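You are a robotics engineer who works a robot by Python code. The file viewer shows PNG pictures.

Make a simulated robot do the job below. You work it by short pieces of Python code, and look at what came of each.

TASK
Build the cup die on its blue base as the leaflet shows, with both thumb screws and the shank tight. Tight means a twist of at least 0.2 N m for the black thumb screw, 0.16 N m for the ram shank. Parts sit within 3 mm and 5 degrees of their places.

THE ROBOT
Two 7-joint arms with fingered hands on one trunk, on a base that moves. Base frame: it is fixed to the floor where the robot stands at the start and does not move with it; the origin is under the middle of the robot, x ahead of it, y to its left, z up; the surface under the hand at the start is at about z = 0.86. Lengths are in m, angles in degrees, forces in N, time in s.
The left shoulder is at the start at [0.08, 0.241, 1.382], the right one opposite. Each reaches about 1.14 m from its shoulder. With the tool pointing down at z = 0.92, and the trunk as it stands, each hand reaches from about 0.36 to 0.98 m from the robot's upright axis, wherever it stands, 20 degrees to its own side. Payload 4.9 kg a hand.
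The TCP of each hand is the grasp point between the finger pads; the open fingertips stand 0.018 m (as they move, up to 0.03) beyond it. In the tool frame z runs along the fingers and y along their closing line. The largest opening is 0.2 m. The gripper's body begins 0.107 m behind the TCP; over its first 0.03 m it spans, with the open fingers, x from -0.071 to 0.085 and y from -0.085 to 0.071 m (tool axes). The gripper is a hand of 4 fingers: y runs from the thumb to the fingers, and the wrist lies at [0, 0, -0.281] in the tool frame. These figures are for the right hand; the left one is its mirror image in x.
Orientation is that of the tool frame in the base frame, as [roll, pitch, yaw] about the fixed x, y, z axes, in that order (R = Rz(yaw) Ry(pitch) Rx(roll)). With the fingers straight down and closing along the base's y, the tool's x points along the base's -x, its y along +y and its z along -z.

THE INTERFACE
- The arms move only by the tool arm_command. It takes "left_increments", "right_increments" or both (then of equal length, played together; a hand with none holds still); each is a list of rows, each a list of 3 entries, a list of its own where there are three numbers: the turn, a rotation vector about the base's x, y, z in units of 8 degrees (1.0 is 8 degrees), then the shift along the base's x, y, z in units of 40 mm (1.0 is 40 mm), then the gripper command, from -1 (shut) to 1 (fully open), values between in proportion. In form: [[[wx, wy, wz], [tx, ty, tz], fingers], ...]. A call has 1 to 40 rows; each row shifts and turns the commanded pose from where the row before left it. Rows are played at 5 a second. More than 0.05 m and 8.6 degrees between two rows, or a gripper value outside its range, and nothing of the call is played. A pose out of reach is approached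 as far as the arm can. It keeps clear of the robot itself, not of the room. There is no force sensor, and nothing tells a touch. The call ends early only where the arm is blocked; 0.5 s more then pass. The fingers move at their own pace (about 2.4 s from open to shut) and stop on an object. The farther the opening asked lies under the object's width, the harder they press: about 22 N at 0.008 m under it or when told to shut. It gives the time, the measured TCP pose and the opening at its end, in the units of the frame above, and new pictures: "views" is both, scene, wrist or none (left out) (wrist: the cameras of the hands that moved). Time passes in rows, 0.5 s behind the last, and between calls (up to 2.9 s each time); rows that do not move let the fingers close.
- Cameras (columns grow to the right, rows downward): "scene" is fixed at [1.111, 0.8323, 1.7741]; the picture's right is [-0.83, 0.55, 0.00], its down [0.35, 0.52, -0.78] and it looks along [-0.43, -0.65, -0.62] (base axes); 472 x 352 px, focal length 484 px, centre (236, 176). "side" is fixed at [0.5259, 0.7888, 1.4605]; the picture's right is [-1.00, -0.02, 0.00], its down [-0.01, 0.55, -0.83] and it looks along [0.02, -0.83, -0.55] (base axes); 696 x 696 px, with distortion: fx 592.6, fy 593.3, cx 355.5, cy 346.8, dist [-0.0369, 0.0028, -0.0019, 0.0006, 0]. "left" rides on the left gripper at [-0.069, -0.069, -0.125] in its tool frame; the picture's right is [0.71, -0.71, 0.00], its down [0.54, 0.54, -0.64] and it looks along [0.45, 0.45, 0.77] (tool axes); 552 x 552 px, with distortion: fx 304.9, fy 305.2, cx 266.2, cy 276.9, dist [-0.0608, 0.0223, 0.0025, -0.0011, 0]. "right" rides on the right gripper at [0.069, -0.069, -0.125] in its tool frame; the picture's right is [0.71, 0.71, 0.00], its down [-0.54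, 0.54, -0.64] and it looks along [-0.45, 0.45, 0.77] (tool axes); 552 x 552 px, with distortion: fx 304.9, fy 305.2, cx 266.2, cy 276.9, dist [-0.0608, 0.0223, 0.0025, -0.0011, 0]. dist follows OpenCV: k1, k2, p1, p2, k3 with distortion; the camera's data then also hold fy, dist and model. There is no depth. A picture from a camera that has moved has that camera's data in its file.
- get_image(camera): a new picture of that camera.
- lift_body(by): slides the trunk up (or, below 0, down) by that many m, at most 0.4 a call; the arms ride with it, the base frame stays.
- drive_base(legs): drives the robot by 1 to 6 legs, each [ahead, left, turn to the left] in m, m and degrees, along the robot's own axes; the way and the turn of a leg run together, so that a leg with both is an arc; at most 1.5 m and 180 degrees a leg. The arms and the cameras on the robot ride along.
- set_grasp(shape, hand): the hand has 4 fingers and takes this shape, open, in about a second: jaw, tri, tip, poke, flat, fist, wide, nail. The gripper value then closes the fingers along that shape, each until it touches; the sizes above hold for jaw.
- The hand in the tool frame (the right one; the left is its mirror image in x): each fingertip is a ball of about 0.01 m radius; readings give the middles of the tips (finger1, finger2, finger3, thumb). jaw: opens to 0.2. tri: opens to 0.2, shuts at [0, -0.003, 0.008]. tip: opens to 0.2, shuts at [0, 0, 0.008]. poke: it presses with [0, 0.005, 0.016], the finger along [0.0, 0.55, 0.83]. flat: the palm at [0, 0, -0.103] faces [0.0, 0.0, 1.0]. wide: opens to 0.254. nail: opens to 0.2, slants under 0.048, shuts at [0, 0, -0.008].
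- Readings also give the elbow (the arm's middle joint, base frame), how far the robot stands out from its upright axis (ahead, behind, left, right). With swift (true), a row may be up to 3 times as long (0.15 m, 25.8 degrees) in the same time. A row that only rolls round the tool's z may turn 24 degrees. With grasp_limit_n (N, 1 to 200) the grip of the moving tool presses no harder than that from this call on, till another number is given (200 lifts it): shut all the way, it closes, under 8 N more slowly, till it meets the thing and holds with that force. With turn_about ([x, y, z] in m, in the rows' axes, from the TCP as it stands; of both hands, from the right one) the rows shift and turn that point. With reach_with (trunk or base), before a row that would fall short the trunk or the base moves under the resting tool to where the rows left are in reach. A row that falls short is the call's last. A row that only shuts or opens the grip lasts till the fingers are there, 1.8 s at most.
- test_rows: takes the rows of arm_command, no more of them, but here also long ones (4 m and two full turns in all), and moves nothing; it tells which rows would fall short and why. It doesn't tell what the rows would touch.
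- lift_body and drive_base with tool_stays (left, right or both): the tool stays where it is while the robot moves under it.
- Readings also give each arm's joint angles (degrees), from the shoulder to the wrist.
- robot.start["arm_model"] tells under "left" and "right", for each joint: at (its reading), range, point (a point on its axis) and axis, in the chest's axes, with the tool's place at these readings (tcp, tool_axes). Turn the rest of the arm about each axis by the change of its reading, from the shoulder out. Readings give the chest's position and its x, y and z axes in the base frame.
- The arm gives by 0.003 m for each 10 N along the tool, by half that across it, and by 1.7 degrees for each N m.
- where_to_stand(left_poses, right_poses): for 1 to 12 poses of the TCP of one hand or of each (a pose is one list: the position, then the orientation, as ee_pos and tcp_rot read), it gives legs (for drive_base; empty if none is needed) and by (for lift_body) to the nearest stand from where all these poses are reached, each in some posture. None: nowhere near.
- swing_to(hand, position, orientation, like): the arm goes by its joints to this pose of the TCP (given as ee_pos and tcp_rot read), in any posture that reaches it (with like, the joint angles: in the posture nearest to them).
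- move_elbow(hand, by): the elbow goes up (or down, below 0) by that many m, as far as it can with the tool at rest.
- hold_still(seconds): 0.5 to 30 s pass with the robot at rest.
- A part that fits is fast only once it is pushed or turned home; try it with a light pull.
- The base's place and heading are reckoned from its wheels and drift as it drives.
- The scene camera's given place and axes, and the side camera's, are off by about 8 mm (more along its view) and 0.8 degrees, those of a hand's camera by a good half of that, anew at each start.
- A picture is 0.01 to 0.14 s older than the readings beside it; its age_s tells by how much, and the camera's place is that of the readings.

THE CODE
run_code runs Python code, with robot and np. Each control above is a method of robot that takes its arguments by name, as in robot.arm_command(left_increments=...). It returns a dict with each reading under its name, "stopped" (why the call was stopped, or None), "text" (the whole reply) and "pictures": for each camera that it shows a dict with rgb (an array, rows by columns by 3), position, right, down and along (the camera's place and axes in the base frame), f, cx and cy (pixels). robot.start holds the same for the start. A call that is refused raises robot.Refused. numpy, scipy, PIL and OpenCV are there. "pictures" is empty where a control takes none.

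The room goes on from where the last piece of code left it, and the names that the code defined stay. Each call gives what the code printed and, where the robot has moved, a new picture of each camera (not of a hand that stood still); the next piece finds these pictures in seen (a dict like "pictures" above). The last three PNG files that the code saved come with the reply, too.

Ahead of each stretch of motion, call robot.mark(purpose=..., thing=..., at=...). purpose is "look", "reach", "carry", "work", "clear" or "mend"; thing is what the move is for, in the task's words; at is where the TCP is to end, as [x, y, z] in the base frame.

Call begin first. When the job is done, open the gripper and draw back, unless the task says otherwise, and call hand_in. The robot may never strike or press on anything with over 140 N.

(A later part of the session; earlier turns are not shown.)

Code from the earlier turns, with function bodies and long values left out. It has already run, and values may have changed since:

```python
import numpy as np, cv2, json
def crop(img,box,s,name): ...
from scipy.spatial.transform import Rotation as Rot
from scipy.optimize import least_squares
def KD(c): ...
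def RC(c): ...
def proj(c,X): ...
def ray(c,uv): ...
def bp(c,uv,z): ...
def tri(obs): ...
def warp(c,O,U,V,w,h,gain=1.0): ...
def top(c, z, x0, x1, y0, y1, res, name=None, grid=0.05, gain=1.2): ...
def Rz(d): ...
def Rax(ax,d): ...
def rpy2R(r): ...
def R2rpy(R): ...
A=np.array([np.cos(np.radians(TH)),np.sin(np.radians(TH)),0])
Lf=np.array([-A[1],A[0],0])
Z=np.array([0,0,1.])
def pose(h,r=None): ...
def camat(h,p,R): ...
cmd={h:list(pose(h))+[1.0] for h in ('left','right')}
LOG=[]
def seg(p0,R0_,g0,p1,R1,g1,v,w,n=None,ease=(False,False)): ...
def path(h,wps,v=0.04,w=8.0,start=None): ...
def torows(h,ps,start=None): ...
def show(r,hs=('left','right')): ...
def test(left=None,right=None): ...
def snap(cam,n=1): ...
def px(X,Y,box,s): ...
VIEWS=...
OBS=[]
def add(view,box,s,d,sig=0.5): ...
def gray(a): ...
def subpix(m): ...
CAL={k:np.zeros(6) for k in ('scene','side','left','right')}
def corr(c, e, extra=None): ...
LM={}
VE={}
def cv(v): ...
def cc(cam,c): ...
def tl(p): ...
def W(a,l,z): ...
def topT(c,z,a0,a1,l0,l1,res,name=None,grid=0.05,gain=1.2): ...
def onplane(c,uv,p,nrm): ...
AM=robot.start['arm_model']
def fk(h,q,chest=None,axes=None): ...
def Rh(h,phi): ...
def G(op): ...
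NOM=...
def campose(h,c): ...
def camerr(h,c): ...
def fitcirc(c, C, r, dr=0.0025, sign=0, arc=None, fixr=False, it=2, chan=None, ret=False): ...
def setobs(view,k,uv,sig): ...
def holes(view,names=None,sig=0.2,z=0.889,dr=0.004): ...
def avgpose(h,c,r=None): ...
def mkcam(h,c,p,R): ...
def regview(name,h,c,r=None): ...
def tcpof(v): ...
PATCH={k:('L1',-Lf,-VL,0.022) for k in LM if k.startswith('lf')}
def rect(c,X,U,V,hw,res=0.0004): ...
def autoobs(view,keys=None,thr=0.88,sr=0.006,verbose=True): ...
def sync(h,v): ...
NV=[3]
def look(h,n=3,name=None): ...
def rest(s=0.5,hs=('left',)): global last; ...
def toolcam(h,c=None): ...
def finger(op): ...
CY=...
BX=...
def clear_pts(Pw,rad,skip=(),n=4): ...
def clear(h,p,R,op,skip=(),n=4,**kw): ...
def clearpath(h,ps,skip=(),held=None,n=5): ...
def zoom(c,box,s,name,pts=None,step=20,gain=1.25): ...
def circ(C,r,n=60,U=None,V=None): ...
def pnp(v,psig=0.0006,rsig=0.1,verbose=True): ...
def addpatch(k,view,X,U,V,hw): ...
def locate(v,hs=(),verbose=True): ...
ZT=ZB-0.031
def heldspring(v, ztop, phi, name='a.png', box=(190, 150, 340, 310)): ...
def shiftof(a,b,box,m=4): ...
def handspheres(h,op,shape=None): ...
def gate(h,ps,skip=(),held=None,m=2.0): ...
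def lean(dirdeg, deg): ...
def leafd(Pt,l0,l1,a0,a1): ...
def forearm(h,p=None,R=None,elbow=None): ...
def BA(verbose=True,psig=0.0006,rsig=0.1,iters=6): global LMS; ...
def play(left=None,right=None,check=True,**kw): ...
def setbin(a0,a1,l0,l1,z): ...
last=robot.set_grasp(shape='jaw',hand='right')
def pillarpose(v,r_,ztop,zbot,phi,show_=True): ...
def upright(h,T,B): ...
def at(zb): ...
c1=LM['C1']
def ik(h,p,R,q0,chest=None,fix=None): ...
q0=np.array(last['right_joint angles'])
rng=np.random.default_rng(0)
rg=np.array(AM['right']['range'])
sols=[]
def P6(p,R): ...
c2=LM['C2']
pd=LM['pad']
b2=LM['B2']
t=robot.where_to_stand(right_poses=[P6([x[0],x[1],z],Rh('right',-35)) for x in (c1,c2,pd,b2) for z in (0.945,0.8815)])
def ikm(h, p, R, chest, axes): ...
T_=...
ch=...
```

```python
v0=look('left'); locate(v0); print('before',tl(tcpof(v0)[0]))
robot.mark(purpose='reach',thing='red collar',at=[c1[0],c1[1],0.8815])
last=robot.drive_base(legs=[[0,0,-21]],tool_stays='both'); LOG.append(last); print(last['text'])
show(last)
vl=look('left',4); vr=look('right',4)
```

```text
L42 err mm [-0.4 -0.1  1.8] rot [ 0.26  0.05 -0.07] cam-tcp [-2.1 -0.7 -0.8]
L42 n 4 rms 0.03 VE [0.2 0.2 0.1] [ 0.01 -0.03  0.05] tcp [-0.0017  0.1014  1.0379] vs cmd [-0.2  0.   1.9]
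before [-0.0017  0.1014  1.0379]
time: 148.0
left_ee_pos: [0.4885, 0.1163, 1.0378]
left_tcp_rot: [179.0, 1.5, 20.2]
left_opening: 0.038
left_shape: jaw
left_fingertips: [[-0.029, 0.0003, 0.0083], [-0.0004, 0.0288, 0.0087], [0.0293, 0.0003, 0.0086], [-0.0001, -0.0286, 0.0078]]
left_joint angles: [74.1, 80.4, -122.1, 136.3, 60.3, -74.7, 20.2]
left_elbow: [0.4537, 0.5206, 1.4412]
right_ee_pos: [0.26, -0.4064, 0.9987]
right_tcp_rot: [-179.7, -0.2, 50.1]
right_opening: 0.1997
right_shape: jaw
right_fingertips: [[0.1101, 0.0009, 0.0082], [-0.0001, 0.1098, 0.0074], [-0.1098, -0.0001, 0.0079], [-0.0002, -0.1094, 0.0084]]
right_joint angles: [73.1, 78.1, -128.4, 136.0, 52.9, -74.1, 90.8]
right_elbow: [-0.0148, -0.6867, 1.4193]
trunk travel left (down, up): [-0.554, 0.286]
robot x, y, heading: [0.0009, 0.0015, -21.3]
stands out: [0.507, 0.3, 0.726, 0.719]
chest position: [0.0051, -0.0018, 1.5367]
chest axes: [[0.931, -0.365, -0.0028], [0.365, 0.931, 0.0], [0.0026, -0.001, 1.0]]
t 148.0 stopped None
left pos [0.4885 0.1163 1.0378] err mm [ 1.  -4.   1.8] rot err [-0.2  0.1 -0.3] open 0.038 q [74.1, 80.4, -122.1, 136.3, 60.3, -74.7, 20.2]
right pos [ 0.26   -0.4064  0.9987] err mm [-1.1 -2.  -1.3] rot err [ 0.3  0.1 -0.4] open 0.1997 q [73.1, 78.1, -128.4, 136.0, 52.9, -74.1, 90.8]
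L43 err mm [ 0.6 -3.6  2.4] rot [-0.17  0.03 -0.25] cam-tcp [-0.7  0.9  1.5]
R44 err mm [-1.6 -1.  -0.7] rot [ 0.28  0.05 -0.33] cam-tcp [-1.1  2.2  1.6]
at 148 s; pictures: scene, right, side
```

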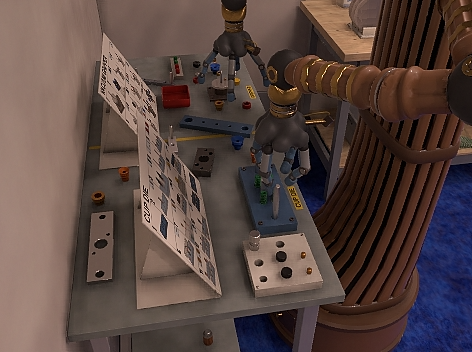

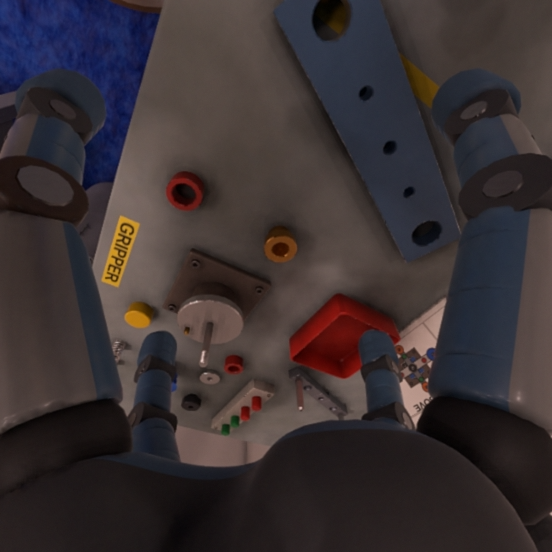

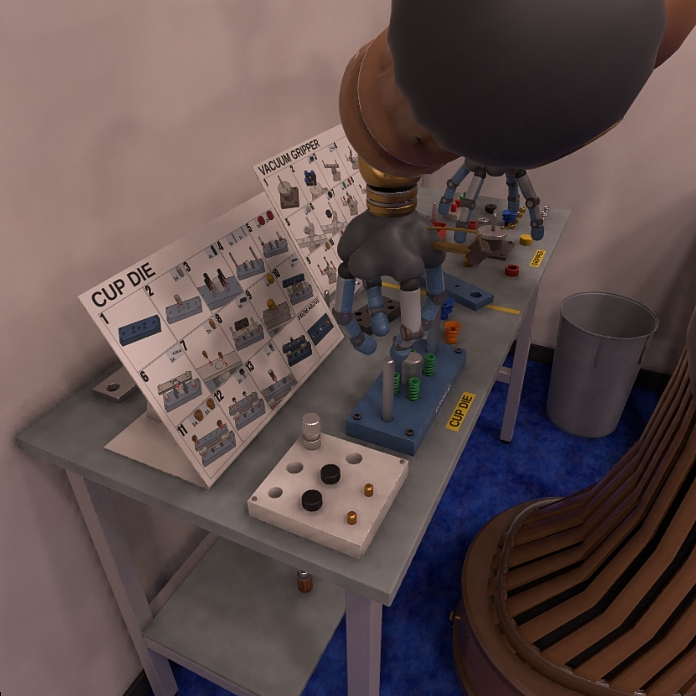

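```python
autoobs(vl,sr=0.009)
c=cv(vr)
for k,r_ in (('tS1',0.0043),('tC',0.0055),('tS2',0.0043),('tB',0.0141)):
    C,r_,e=fitcirc(c,LM[k],r_,0.0045,sign=1,it=4); setobs(vr,k,proj(c,C),0.35); print(k,np.round((tl(C)-tl(LM[k]))*1000,1),round(r_*2000,1),round(e*1000,2))
for k in ('C1','B2'):
    PATCH[k]=('R33',-Lf,-A,0.02)
autoobs(vr,['C1','B2'],sr=0.009); PATCH.pop('C1'); PATCH.pop('B2')
def movecam(c,x):
    c=dict(c); Rd=Rz(x[2]); c['position']=Rd@c['position']+[x[0],x[1],0]
    for k in ('right','down','along'): c[k]=Rd@c[k]
    return c
RAW={v:VIEWS[v][1] for v in (vl,vr)}
def fitodo(x0=(0,0,0)):
    vs=list(RAW)
    def f(x):
        res=[x[:2]/0.01,[x[2]/1.0]]
        for i,v in enumerate(vs):
            ob=[o for o in OBS if o[0]==v and o[1] in LM]; e=x[3+6*i:9+6*i]
            if ob:
                d=(proj(corr(movecam(RAW[v],x),CAL[VIEWS[v][0]],e),np.array([LM[o[1]] for o in ob]))-np.array([o[2] for o in ob]))/np.array([o[3] for o in ob])[:,None]
                res.append((d/np.sqrt(np.sqrt(1+(d/2)**2))).ravel())
            res+=[e[:3]/0.0006,e[3:]/np.radians(0.1)]
        return np.concatenate(res)
    s=least_squares(f,np.concatenate([x0,np.zeros(6*len(vs))]),x_scale=[0.001,0.001,0.1]+[0.001]*(6*len(vs)))
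    sd_=np.sqrt(np.diag(np.linalg.inv(s.jac.T@s.jac)))[:3]
    for i,v in enumerate(vs): VIEWS[v]=(VIEWS[v][0],movecam(RAW[v],s.x)); VE[v]=s.x[3+6*i:9+6*i]
    print('odo',s.x[:3],sd_,'cost',s.cost); return s.x[:3].copy()
ODO=fitodo()
def rawpose(h,r=None):
    r=r or last; return np.array(r[h+'_ee_pos']),rpy2R(r[h+'_tcp_rot'])
def pose(h,r=None):
    p,R=rawpose(h,r); Rd=Rz(ODO[2]); return Rd@p+[ODO[0],ODO[1],0],Rd@R
def regview(name,h,c,r=None):
    p1,R1=campose(h,c); p2,R2=rawpose(h,r); R=Rot.from_matrix([R1,R2]).mean().as_matrix()
    p=0.6*p2+0.4*(c['position']-R@NOM[h][0])
    RAW[name]=mkcam(h,c,p,R); VIEWS[name]=(h,movecam(RAW[name],ODO)); return VIEWS[name][1]
def torows(h,ps,start=None):
    p,R,g=start or cmd[h]; rows=[]; Ri=Rz(-ODO[2])
    for p1,R1,g1 in ps:
        rv=Ri@np.degrees(Rot.from_matrix(R1@R.T).as_rotvec())/8
        rows.append([rv.tolist(),(Ri@(p1-p)/0.04).tolist(),float(np.clip(g1,-1,1))]); p,R=p1,R1
    return rows
def look(h,n=3,name=None):
    name=name or '%s%d'%(h[0].upper(),NV[0]); NV[0]+=1
    c=snap(h,n); regview(name,h,c)
    p,R=tcpof(name); print(name,'err mm',np.round((tl(p)-tl(cmd[h][0]))*1000,1),'rot',np.round(np.degrees(Rot.from_matrix(R@cmd[h][1].T).as_rotvec()),2))
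    return name
def mark(purpose,thing,at):
    p=Rz(-ODO[2])@(np.array(at,float)-[ODO[0],ODO[1],0]); robot.mark(purpose=purpose,thing=thing,at=[round(float(x),4) for x in p])
pnp(vl); pnp(vr); sync('left',vl); sync('right',vr)
```

```text
L43 [('lf12', 0.98, [2.1, -1.1]), ('lf22', 0.97, [2.0, -1.1]), ('lab1', 0.98, [1.5, -1.0]), ('lab2', 0.99, [1.6, -1.1])]
tS1 [ 0.3 -1.2  0. ] 9.9 0.18
tC [ 0.2 -1.8  0. ] 11.1 0.11
tS2 [-0.4 -1.5  0. ] 8.9 0.12
tB [-0.7 -1.5  0. ] 28.1 0.2
R44 [('C1', 0.92, [0.8, -0.8])]
odo [-0.0004  0.0011  0.1038] [0.0006 0.0008 0.0763] cost 3.8179024476718357
L43 n 4 rms 0.04 VE [ 0.2 -0.  -0.3] [0.01 0.01 0.03] tcp [-0.0007  0.1     1.038 ] vs cmd [ 0.8 -1.4  2.1]
R44 n 5 rms 0.31 VE [-0.2  0.   0.6] [-0.05 -0.03  0.01] tcp [ 0.0085 -0.4702  1.    ] vs cmd [-1.5 -0.2 -0. ]
at 148 s; pictures: none, as the robot has not moved
```

```python
mark('reach','red collar',[c1[0],c1[1],0.8815])
pl=path('left',[dict(p=W(0.0,0.16,1.045),R=Rh('left',-25),g=G(0.07)),dict(p=W(0.02,0.29,1.03),R=Rh('left',-90),g=G(0.115))])
pr=path('right',[dict(p=[c1[0],c1[1],0.945],R=Rh('right',-35),g=G(0.056),n=10)])
gate('left',pl,m=8); gate('right',pr,m=8)
r=play(left=pl,right=pr); print(last['right_opening'],last['right_fingertips'])
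vl=look('left'); locate(vl)
v=look('right'); c=cv(v); RED=[2,-1,-1]
Co,ro,e,pp=fitcirc(c,LM['C1'],0.017,0.003,chan=RED,sign=-1,arc=(-125,55),ret=True,it=3); print('outer',tl(Co),2*ro,e)
Ci,ri,e,pp2=fitcirc(c,LM['C1'],0.011,0.003,chan=[1,0,0],sign=1,ret=True,it=3); print('bore',tl(Ci),2*ri,e)
zoom(c,(170,100,370,300),5,'a.png',pts=list(pp)+list(pp2)+list(proj(c,circ(Ci*[1,1,0]+[0,0,ZT],ro,40))),gain=1.3)
zoom(cv(vl),(150,200,400,440),4,'b.png',pts=[proj(cv(vl),LM[k]*[1,1,0]+[0,0,0.998]) for k in ('hL','hR')],gain=1.3)
```

```text
clear [(26.9, 'pL'), (81.9, 'shank'), (102.3, 'sp_bl'), (103.3, 'sp_fl'), (104.7, 'punch')]
clear [(50.0, 'C1'), (52.1, 'B2'), (59.6, 'gr'), (64.8, 'grpin'), (65.0, 'grbase')]
t 152.2 stopped None
left pos [0.5866 0.284  1.0299] err mm [ 1.2  1.  -0.1] rot err [-0.1 -0.   0.3] open 0.1145 q [79.5, 98.6, -130.6, 122.7, 73.4, -51.5, -92.1]
right pos [ 0.1886 -0.424   0.9453] err mm [-0.8  0.9  0.3] rot err [-0.1 -0.1 -0.2] open 0.0564 q [75.9, 82.3, -143.0, 134.9, 42.2, -62.3, 68.8]
0.0564 [[0.0383, -0.0006, 0.008], [-0.0007, 0.0368, 0.0082], [-0.0371, 0.0003, 0.0081], [0.0001, -0.0381, 0.0082]]
L45 err mm [0.5 0.8 0.2] rot [-0.05  0.02  0.26]
L45 n 2 rms 0.06 VE [ 0.1 -0.2  0.2] [-0.04 -0.01  0.01] tcp [0.0207 0.2906 1.0304] vs cmd [0.7 0.6 0.4]
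R46 err mm [-1.6  0.3 -0.1] rot [-0.18 -0.03 -0.18]
outer [-0.0493 -0.5195  0.8802] 0.03114157729148488 8.650325166760855e-05
bore [-0.0497 -0.5191  0.8802] 0.02049845396513638 9.156046066705647e-05
at 152 s; pictures: scene, right, left, side, a.png, b.png
```

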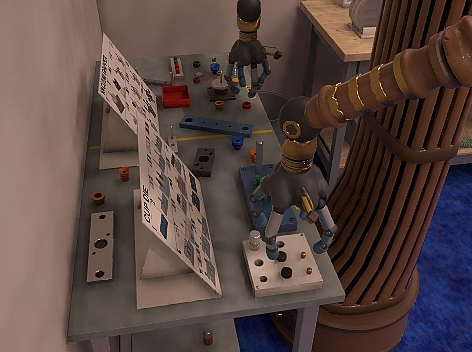

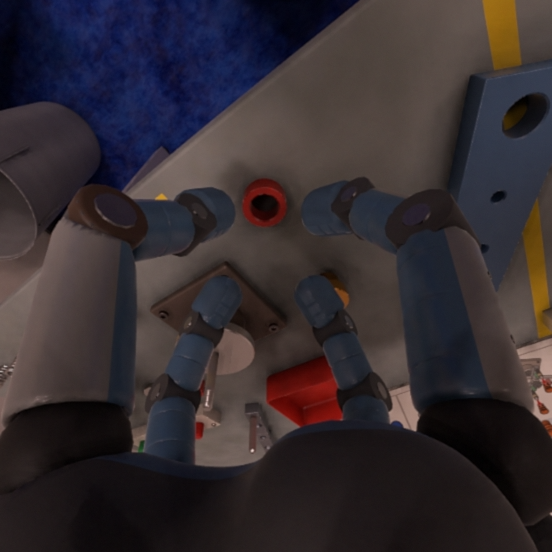

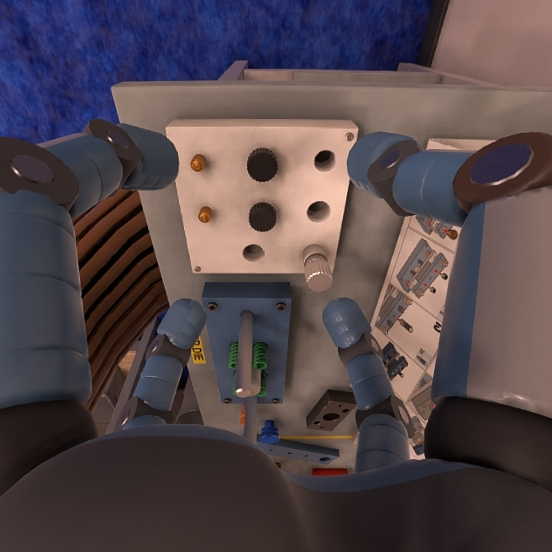

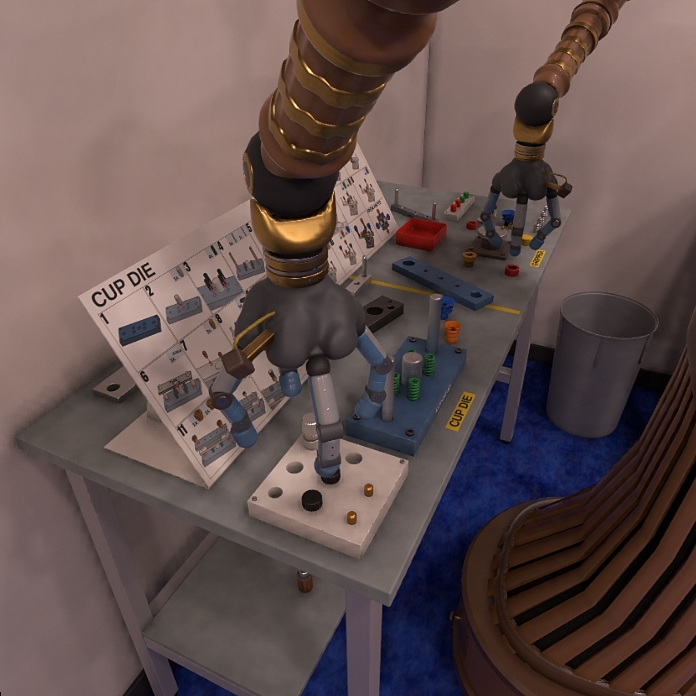

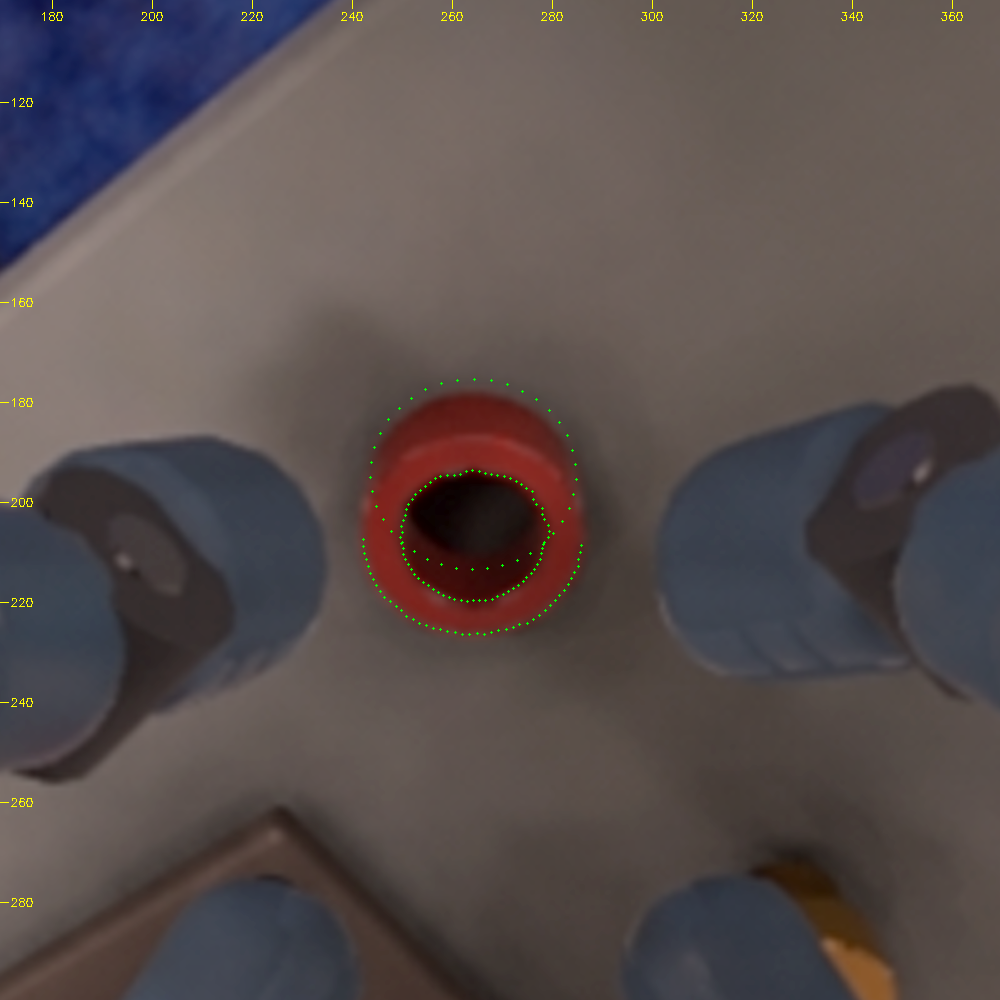

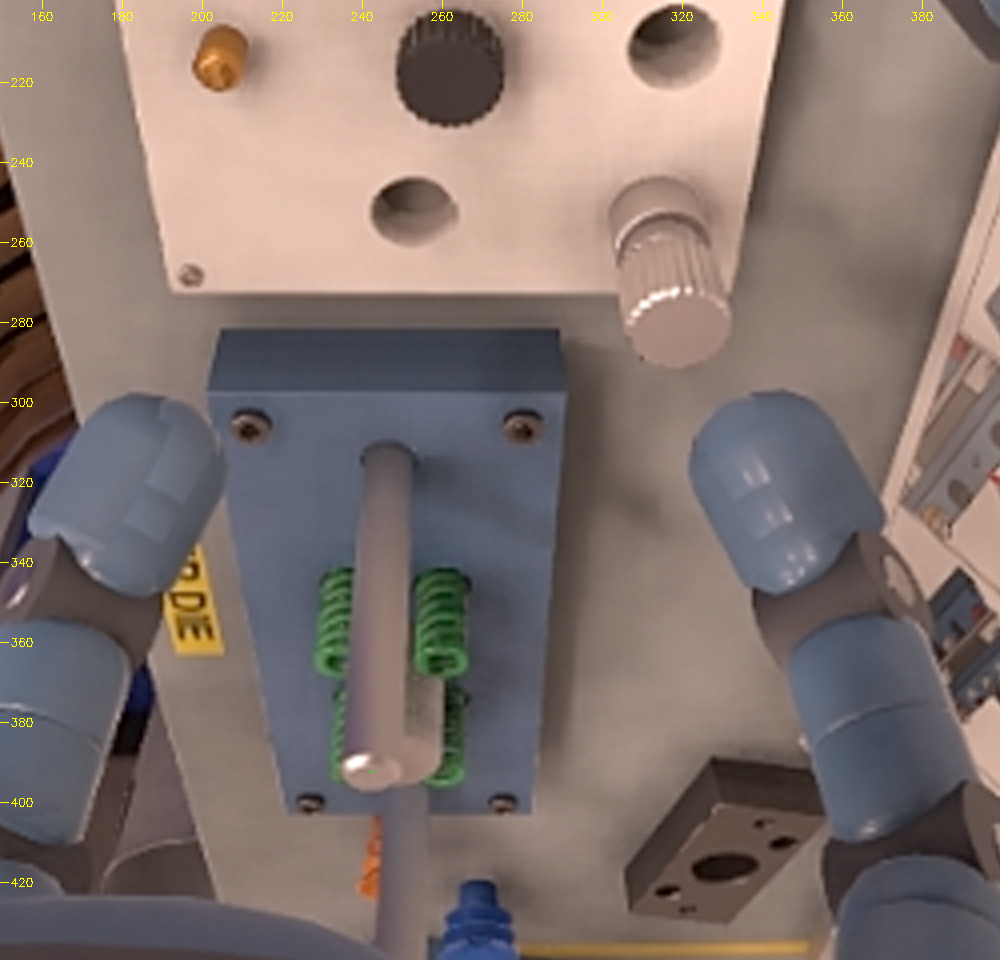

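```python
setobs(v,'C1',proj(c,Ci),0.3)
c33=cv('R33'); X,_,_=fitcirc(c33,W(-0.048,-0.519,0.877),0.0105,0.003,chan=[1,0,0],sign=1,it=3); setobs('R33','C1',proj(c33,X),0.3)
print(tl(tri([(cv(o[0]),o[2]) for o in OBS if o[1]=='C1' and o[0][0]=='R'])[0]))
ZT=0.8613; print('label z',LM['lab1'][2],'base',LM['hC'][2])
Cb,rb,e=fitcirc(c,W(-0.048,-0.52,ZT),0.016,0.003,chan=RED,sign=-1,arc=(75,215),it=3); print('foot',tl(Cb),2*rb)
for z in (0.876,0.8775,0.879):
    Co,ro,e=fitcirc(c,[*Co[:2],z],0.016,0.003,chan=RED,sign=-1,arc=(-125,55),it=3); print(z,tl(Co),2*ro)
Co,ro,e=fitcirc(c,[*Co[:2],0.877],0.016,0.003,chan=RED,sign=-1,arc=(-125,55),it=3)
sync('right',v); Rg=Rh('right',-35)
ps=path('right',[dict(p=[Co[0],Co[1],0.905],R=Rg,g=G(0.05),v=0.02),dict(p=[Co[0],Co[1],0.880],v=0.012)])
print(clearpath('right',ps,['C1']))
gate('right',ps,['C1','table'],m=4)
ps+=[(ps[-1][0],Rg,-1.0)]*2
r=play(right=ps,grasp_limit_n=12); print(last['right_opening'],last['right_fingertips'])
v=look('right'); zoom(cv(v),(190,170,350,330),5,'a.png',gain=1.4)
```

```text
[-0.047  -0.5213  0.875 ]
label z 0.8621999350331407 base 0.8915369648491869
foot [-0.0479 -0.5204  0.8613] 0.031322436505381475
0.876 [-0.0476 -0.5207  0.876 ] 0.03185652804207201
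0.8775 [-0.0482 -0.5203  0.8775] 0.03161975045884558
0.879 [-0.0489 -0.5198  0.879 ] 0.03137766676171618
[(1.0, 'table'), (20.4, 'B2'), (24.3, 'grbase'), (31.6, 'gr'), (63.1, 'grpin')]
clear [(20.4, 'B2'), (24.3, 'grbase'), (31.6, 'gr'), (63.1, 'grpin'), (79.0, 'topp')]
t 155.8 stopped None
right pos [ 0.188  -0.4265  0.8795] err mm [ 0.5 -0.3 -0.5] rot err [-0.1  0.1  0.3] open 0.0276 q [77.8, 74.9, -145.6, 127.0, 38.3, -61.3, 64.2]
0.0276 [[0.0224, 0.0009, 0.0085], [-0.0003, 0.0225, 0.0081], [-0.0235, -0.0005, 0.0076], [0.0003, -0.0235, 0.0085]]
R47 err mm [ 0.4  0.1 -0.7] rot [-0.1   0.06  0.33]
at 156 s; pictures: scene, right, side, a.png
```

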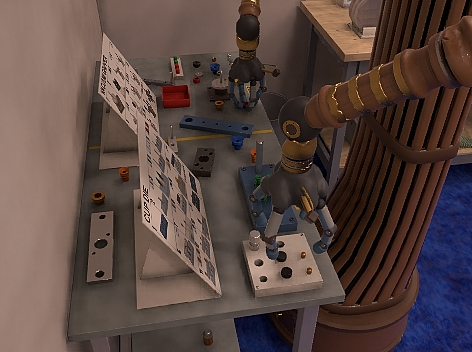

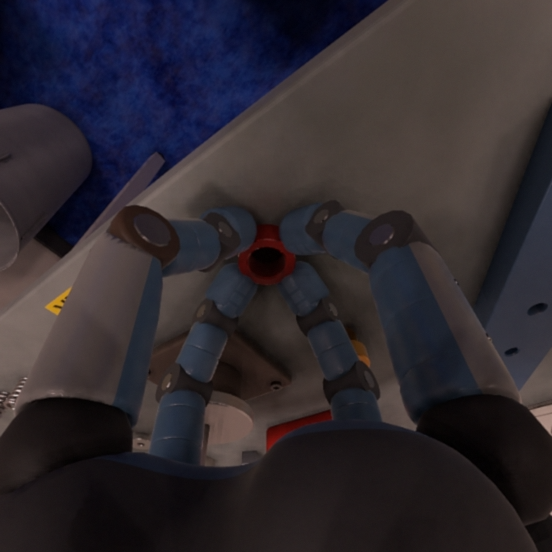

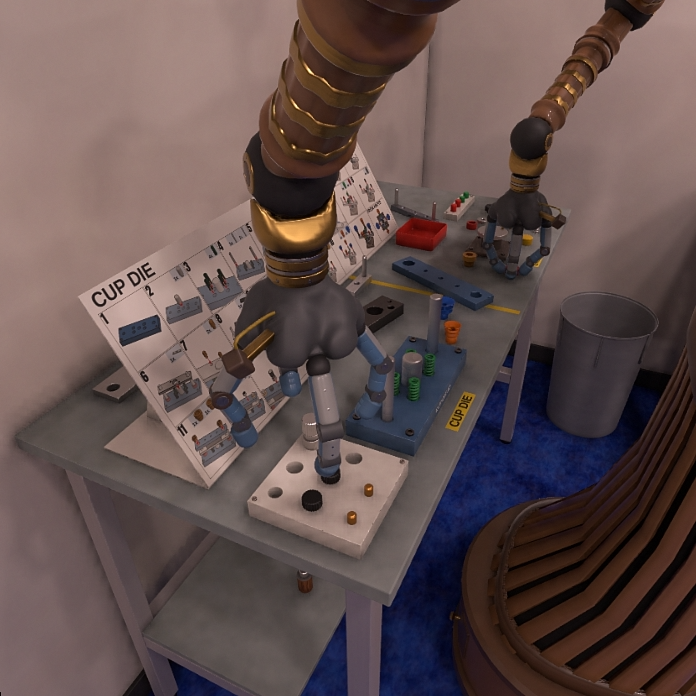

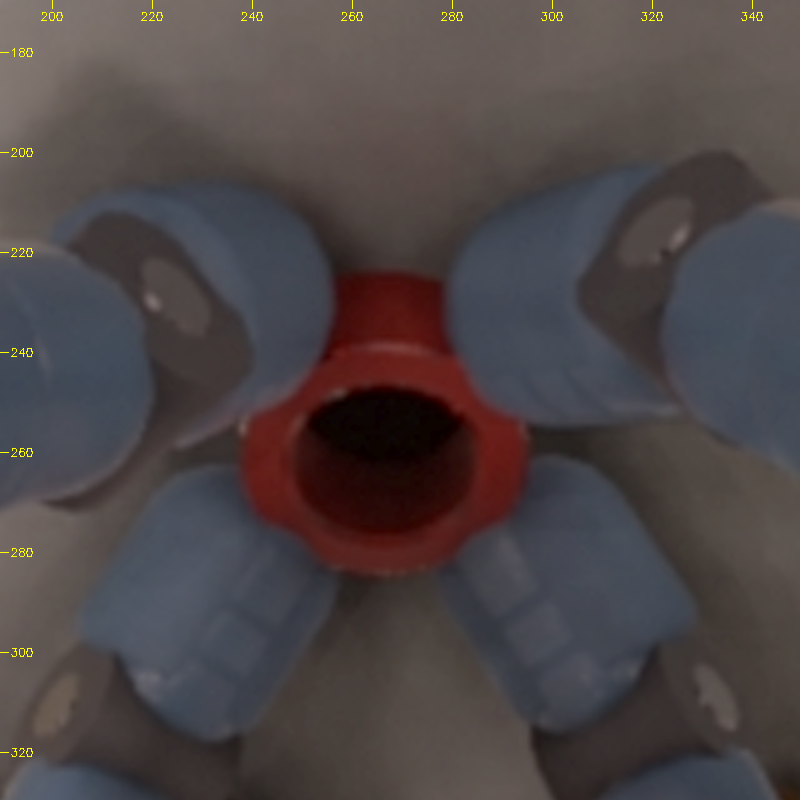

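```python
del CY['C1']; h_=LM['hR']
mark('carry','red collar',[h_[0],h_[1],0.91])
ps=path('right',[dict(d=0.03*Z,v=0.015),dict(p=W(-0.04,-0.47,0.975),R=Rh('right',-30)),dict(p=W(-0.01,-0.2,1.06),R=Rh('right',-5),v=0.048),dict(p=[h_[0],h_[1],1.06],R=Rh('right',0),v=0.04)])
gate('right',ps,['table'],m=8)
r=play(right=ps); print(last['right_opening'],last['right_fingertips'])
v=look('right'); locate(v); c=cv(v); p,R=tcpof(v)
def heldring(v,ztop,ro,ri,chan,phi):
    c=cv(v); p,R=tcpof(v); C0=p+R@np.array([0,0,ztop])
    Ci,r_,e,pp=fitcirc(c,C0,ri,0.002,chan=chan,sign=1,ret=True,it=3,arc=(phi+115,phi+245,phi-40,phi+40)); print('bore',tl(Ci),round(2000*r_,1),round(e*1000,2),'tool',np.round(R.T@(Ci-p)*1000,1))
    return Ci,pp
Ci,pp=heldring(v,0.002,0.016,0.0105,[1,0,0],0)
Pt,rp,e,pp2=fitcirc(c,[h_[0],h_[1],0.9965],0.0098,0.003,arc=(-100,100),it=3,ret=True); print('pillar top',tl(Pt),2*rp,e)
zoom(c,(210,130,330,310),6,'a.png',pts=list(pp)+list(pp2),gain=1.4)
sd=cc('side',snap('side',4)); zoom(sd,(405,240,475,360),8,'b.png',step=10,gain=1.4,pts=list(proj(sd,circ(Pt+0.0015*Z,0.0085,24)))+list(proj(sd,circ(Ci-0.016*Z,0.016,24))))
```

```text
clear [(33.2, 'B2'), (37.9, 'grbase'), (42.0, 'gr'), (43.5, 'pR'), (73.9, 'grpin')]
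t 159.7 stopped None
right pos [ 0.4057 -0.0656  1.0606] err mm [ 1.3 -1.   0.6] rot err [0.2 0.2 0.3] open 0.028 q [16.6, 69.7, -104.8, 121.6, 65.0, -88.5, 65.8]
0.028 [[0.022, 0.0004, 0.0078], [-0.0003, 0.0225, 0.0081], [-0.023, -0.0001, 0.0074], [0.0003, -0.0235, 0.0085]]
R48 err mm [ 0.8 -0.3  0.1] rot [0.2  0.17 0.33]
R48 n 4 rms 0.23 VE [ 0.1 -0.2 -0. ] [-0.06  0.01 -0.05] tcp [ 0.0005 -0.102   1.0601] vs cmd [ 1.  -0.7  0.1]
bore [ 0.0002 -0.1021  1.0581] 22.0 0.07 tool [ 0.1 -0.3  2. ]
pillar top [-0.0002 -0.1007  0.9965] 0.020240941965701864 0.00011980329609830337
at 160 s; pictures: scene, right, side, a.png, b.png
```

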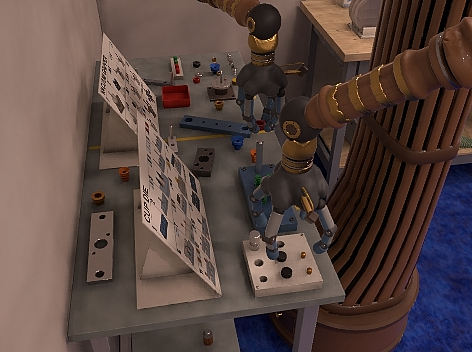

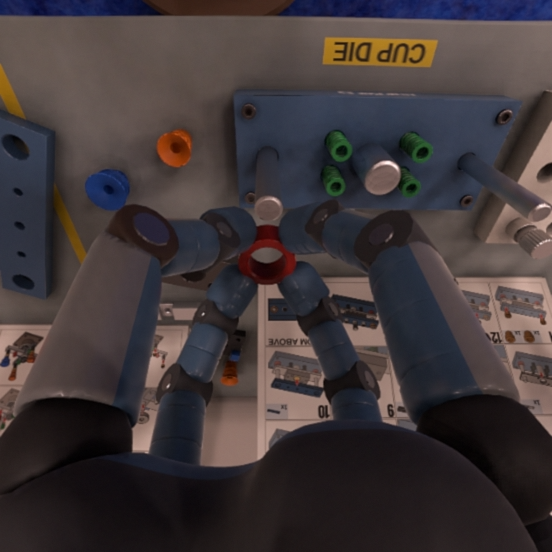

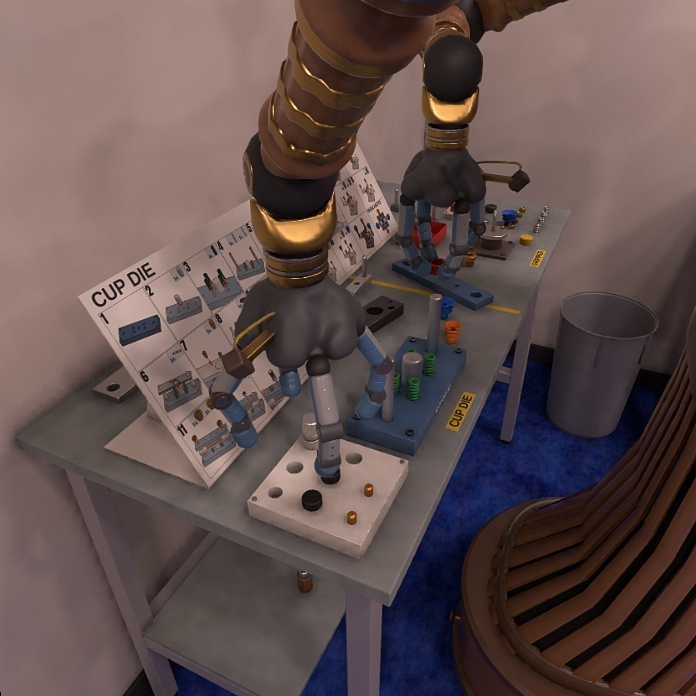

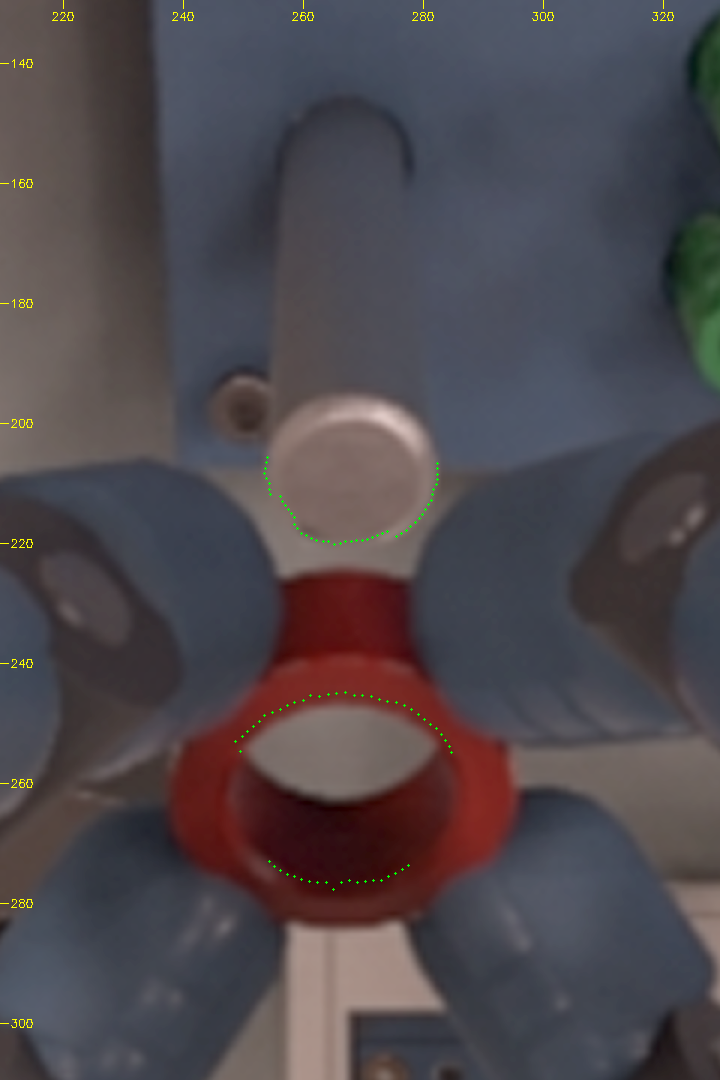

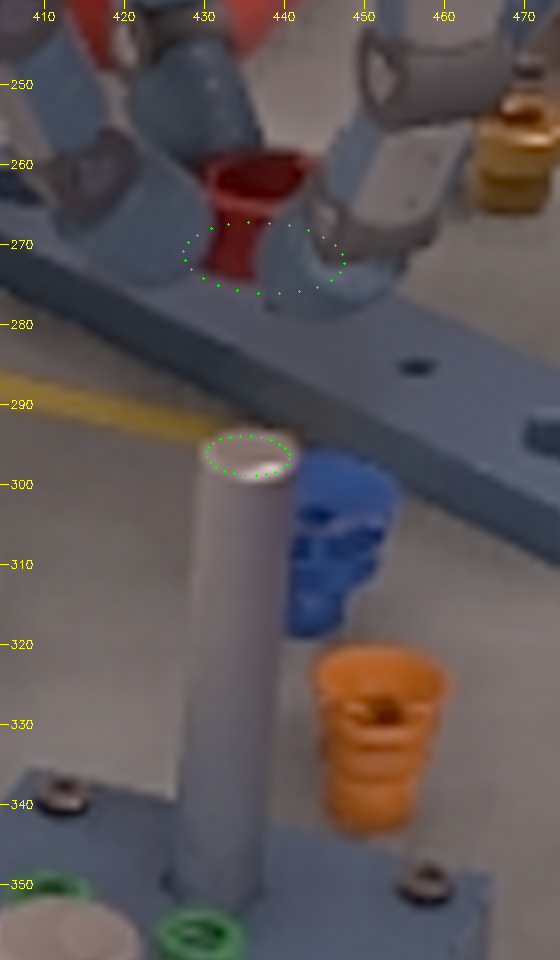

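```python
sync('right',v); p,R=tcpof(v); Rp=Rh('right',0)
off=Rp@(R.T@(Ci-p)); tg=Pt[:2]-off[:2]
ps=path('right',[dict(p=[*tg,1.022],R=Rp,v=0.014),dict(p=[*tg,0.996],v=0.005)])
gate('right',ps,['pR'],m=4)
r=play(right=ps); print(last['right_opening'],last['right_fingertips'])
v=look('right'); locate(v)
zoom(cv(v),(210,150,330,310),5,'a.png',gain=1.4)
```

```text
clear [(67.3, 'sp_br'), (67.3, 'sp_fr'), (77.2, 'punch'), (85.2, 'base'), (88.3, 'or2')]
t 162.2 stopped None
right pos [ 0.4064 -0.064   0.9957] err mm [ 1.1  0.1 -0.3] rot err [-0.2 -0.1 -0.1] open 0.0283 q [16.4, 65.7, -110.4, 116.6, 58.8, -84.4, 64.6]
0.0283 [[0.022, 0.0004, 0.0078], [-0.0007, 0.0211, 0.0064], [-0.023, -0.0001, 0.0074], [0.0003, -0.0235, 0.0085]]
R49 err mm [ 0.4  0.3 -0.4] rot [-0.18 -0.05 -0.13]
R49 n 2 rms 0.07 VE [-0.   0.2 -0. ] [ 0.02  0.   -0.01] tcp [ 0.0003 -0.1     0.9955] vs cmd [ 0.3  0.5 -0.5]
at 162 s; pictures: scene, right, side, a.png
```

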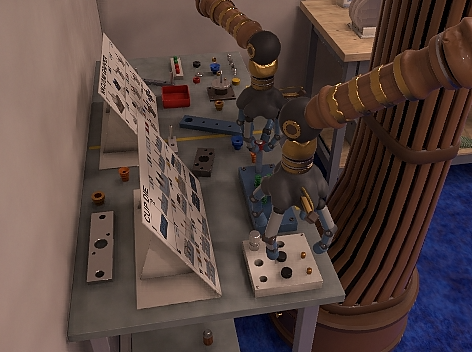

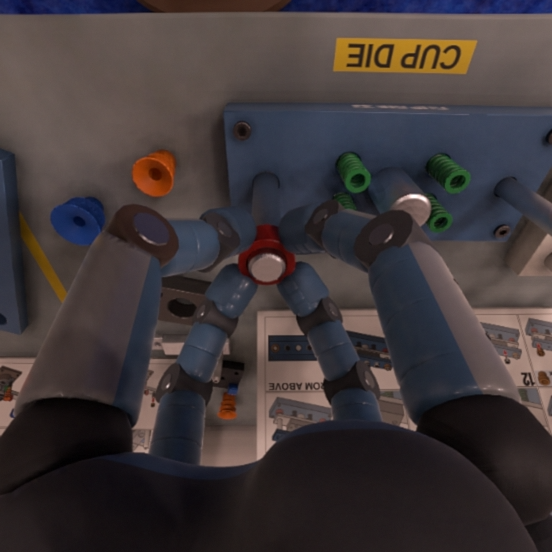

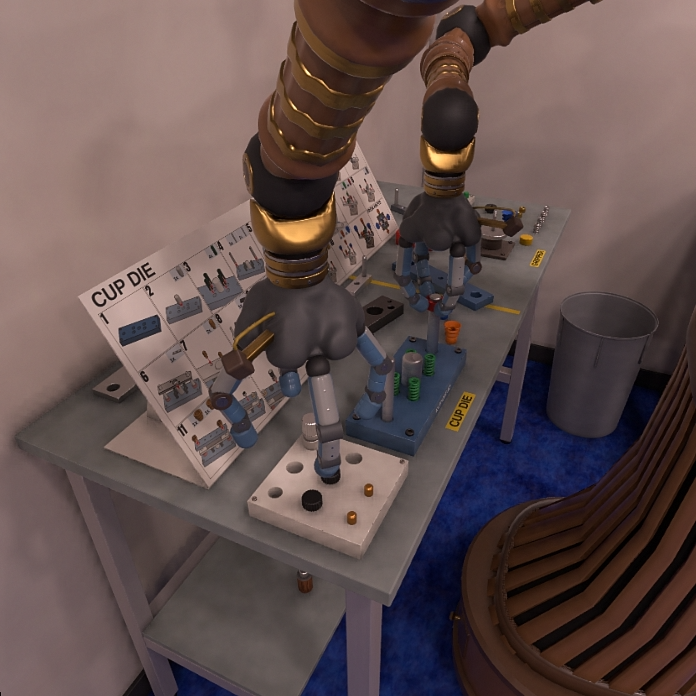

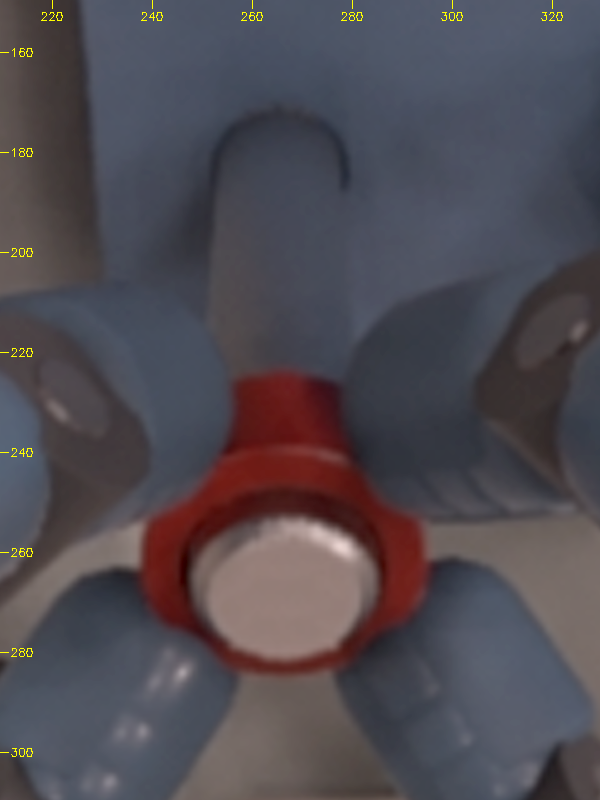

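```python
sync('right',v)
tg=W(-0.0004,-0.1008,0)[:2]-off[:2]
ps=path('right',[dict(p=[*tg,0.93],R=Rp,v=0.014),dict(p=[*tg,0.9105],v=0.008)])
gate('right',ps,['pR'],m=0)
r=play(right=ps); print(last['right_opening'],last['right_fingertips'])
v=look('right'); locate(v)
zoom(cv(v),(190,170,350,420),4,'a.png',gain=1.4)
sd=cc('side',snap('side',4)); zoom(sd,(395,290,475,380),8,'b.png',step=10,gain=1.4)
```

```text
clear [(-0.3, 'base'), (18.1, 'sp_fr'), (18.5, 'sp_br'), (31.5, 'table'), (34.4, 'or2')]
Traceback (most recent call last):
  File "code76", line 5, in <module>
    gate('right',ps,['pR'],m=0)
    ~~~~^^^^^^^^^^^^^^^^^^^^^^^
  File "code33", line 17, in gate
    assert cl[0][0]>=m,'too close'
           ^^^^^^^^^^^
AssertionError: too close
at 162 s; pictures: none, as the robot has not moved
```

```python
ZB=0.8915; BX['base']=(-0.0006,-0.001,0.054,0.13,0,ZT,ZB)
gate('right',ps,['pR'],m=0)
r=play(right=ps); print(last['right_opening'],last['right_fingertips'])
v=look('right'); locate(v)
zoom(cv(v),(190,170,350,420),4,'a.png',gain=1.4)
sd=cc('side',snap('side',4)); zoom(sd,(395,290,475,380),8,'b.png',step=10,gain=1.4)
```

```text
clear [(0.5, 'base'), (18.1, 'sp_fr'), (18.5, 'sp_br'), (31.5, 'table'), (34.4, 'or2')]
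t 164.9 stopped None
right pos [ 0.4046 -0.0637  0.9097] err mm [-0.4  0.4 -0.8] rot err [ 0.2 -0.2  0. ] open 0.0282 q [16.2, 61.1, -116.4, 108.7, 53.0, -77.4, 61.9]
0.0282 [[0.022, 0.0004, 0.0078], [-0.0002, 0.0217, 0.0084], [-0.023, -0.0001, 0.0074], [0.0003, -0.0235, 0.0085]]
R50 err mm [-1.1  0.1 -0.7] rot [ 0.19 -0.18 -0.04]
R50 n 1 rms 0.04 VE [ 0.6 -0.5 -0. ] [-0.05 -0.05 -0.03] tcp [-0.0003 -0.1009  0.9098] vs cmd [-0.2 -0.3 -0.7]
at 165 s; pictures: scene, right, side, a.png, b.png
```

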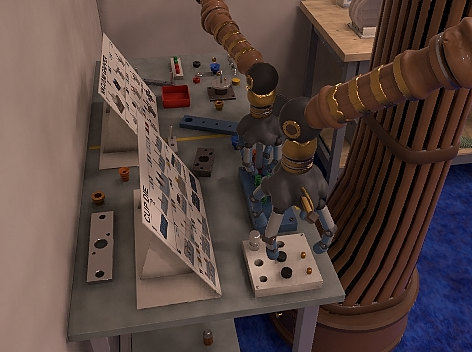

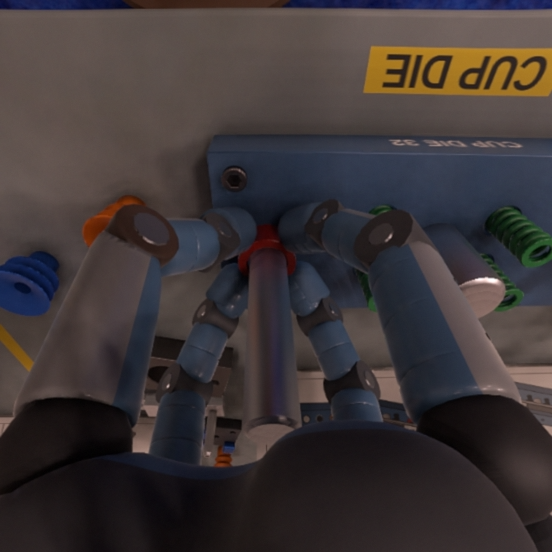

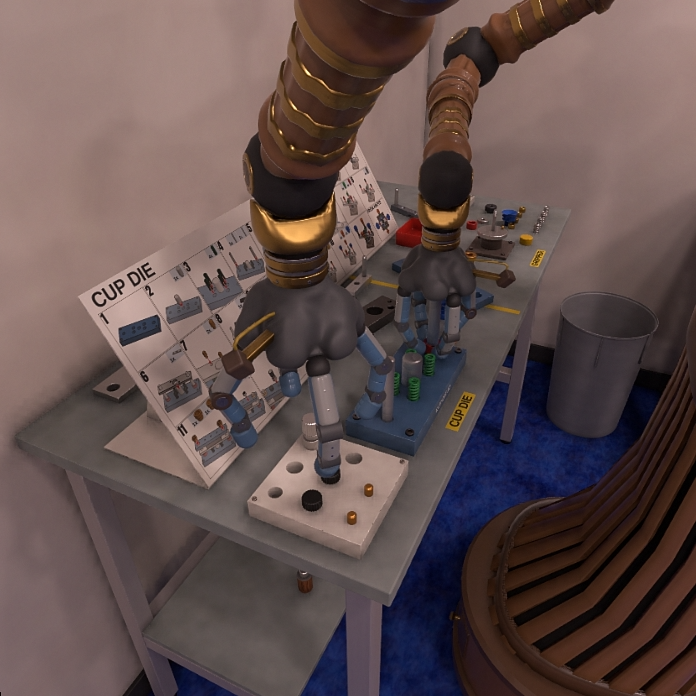

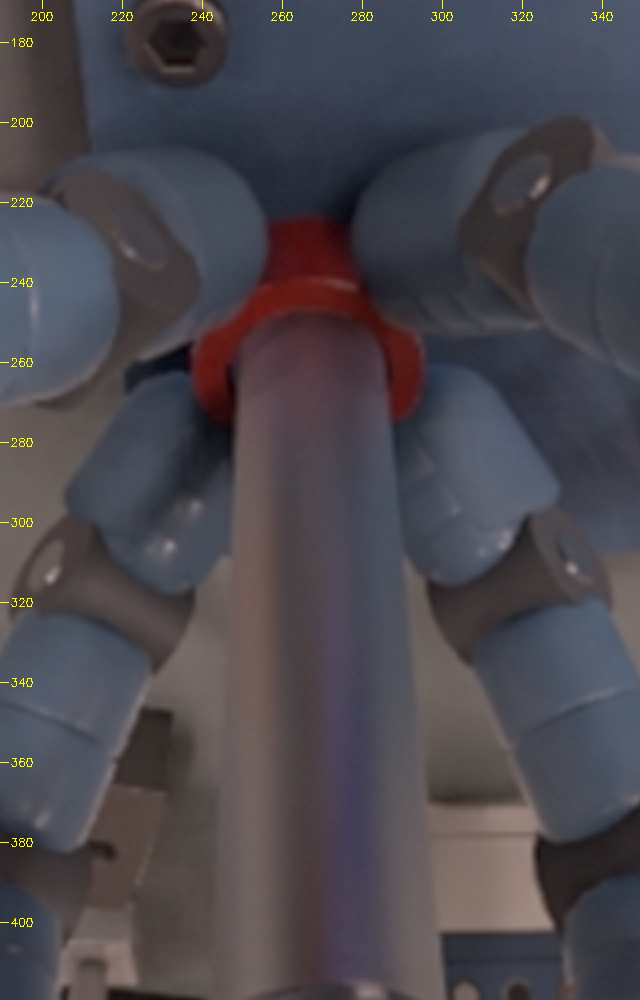

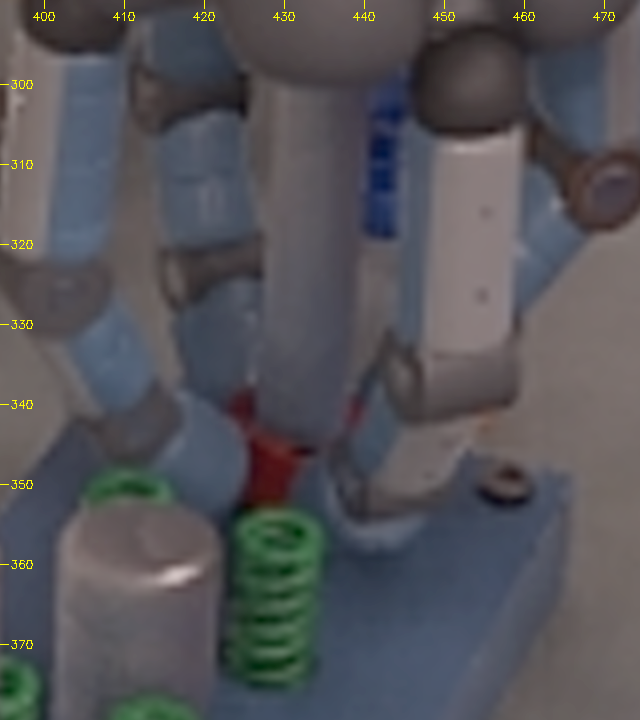

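```python
CY['cR']=(*tl(LM['hR'])[:2],0.016,ZT,0.9065)
mark('clear','red collar',[*cmd['right'][0][:2],1.03])
ps=path('right',[dict(hold=1,g=G(0.047)),dict(hold=1),dict(d=0.03*Z,v=0.015),dict(d=0.092*Z,v=0.04,ease=False)])
gate('right',ps,['base','cR'],m=4)
play(right=ps,quiet=True)
c2=LM['C2']; mark('reach','red collar',[c2[0],c2[1],0.88])
ps=path('right',[dict(p=W(0.02,-0.17,1.045),R=Rh('right',-8),ease=False),dict(p=W(0.10,-0.66,1.03),R=Rh('right',-60),v=0.049),dict(p=[c2[0],c2[1],0.955],R=Rh('right',-70),v=0.035)])
gate('right',ps,m=8)
r=play(right=ps); print(last['right_opening'],last['right_fingertips'])
v=look('right'); c=cv(v)
Co,ro,e,pp=fitcirc(c,[c2[0],c2[1],0.8765],0.014,0.003,chan=RED,sign=-1,arc=(-160,20),ret=True,it=3); print('outer',tl(Co),2*ro,e)
Ci,ri,e,pp2=fitcirc(c,Co,0.0085,0.002,chan=[1,0,0],sign=1,ret=True,it=3); print('bore',tl(Ci),2*ri,e)
topT(c,0.877,0.0,0.26,-0.88,-0.6,0.0003,'a.png',0.025,gain=1.5)
topT(cv('R33'),0.877,-0.1,0.3,-0.95,-0.55,0.0004,'b.png',0.025,gain=1.5)
```

```text
clear [(12.3, 'pR'), (13.1, 'sp_fr'), (13.8, 'sp_br'), (26.6, 'or2'), (31.5, 'table')]
clear [(20.4, 'pR'), (46.0, 'grpin'), (58.7, 'C2'), (62.4, 'gr'), (73.0, 'bin_f')]
t 172.5 stopped None
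right pos [ 0.2402 -0.696   0.9555] err mm [0.8 0.7 0.5] rot err [-0.1 -0.2  0.2] open 0.0468 q [89.5, 78.2, -120.0, 105.3, 68.8, -64.9, 51.6]
0.0468 [[0.033, -0.0003, 0.0075], [0.0006, 0.0336, 0.0084], [-0.0325, -0.0001, 0.0079], [0.0001, -0.0323, 0.0072]]
R51 err mm [-0.   0.9  0.3] rot [-0.06 -0.2   0.2 ]
outer [ 0.1106 -0.747   0.8765] 0.027998020225076012 6.795511704440013e-05
bore [ 0.1104 -0.7466  0.8765] 0.017090209887925666 6.748588863932466e-05
at 173 s; pictures: scene, right, side, a.png, b.png
```

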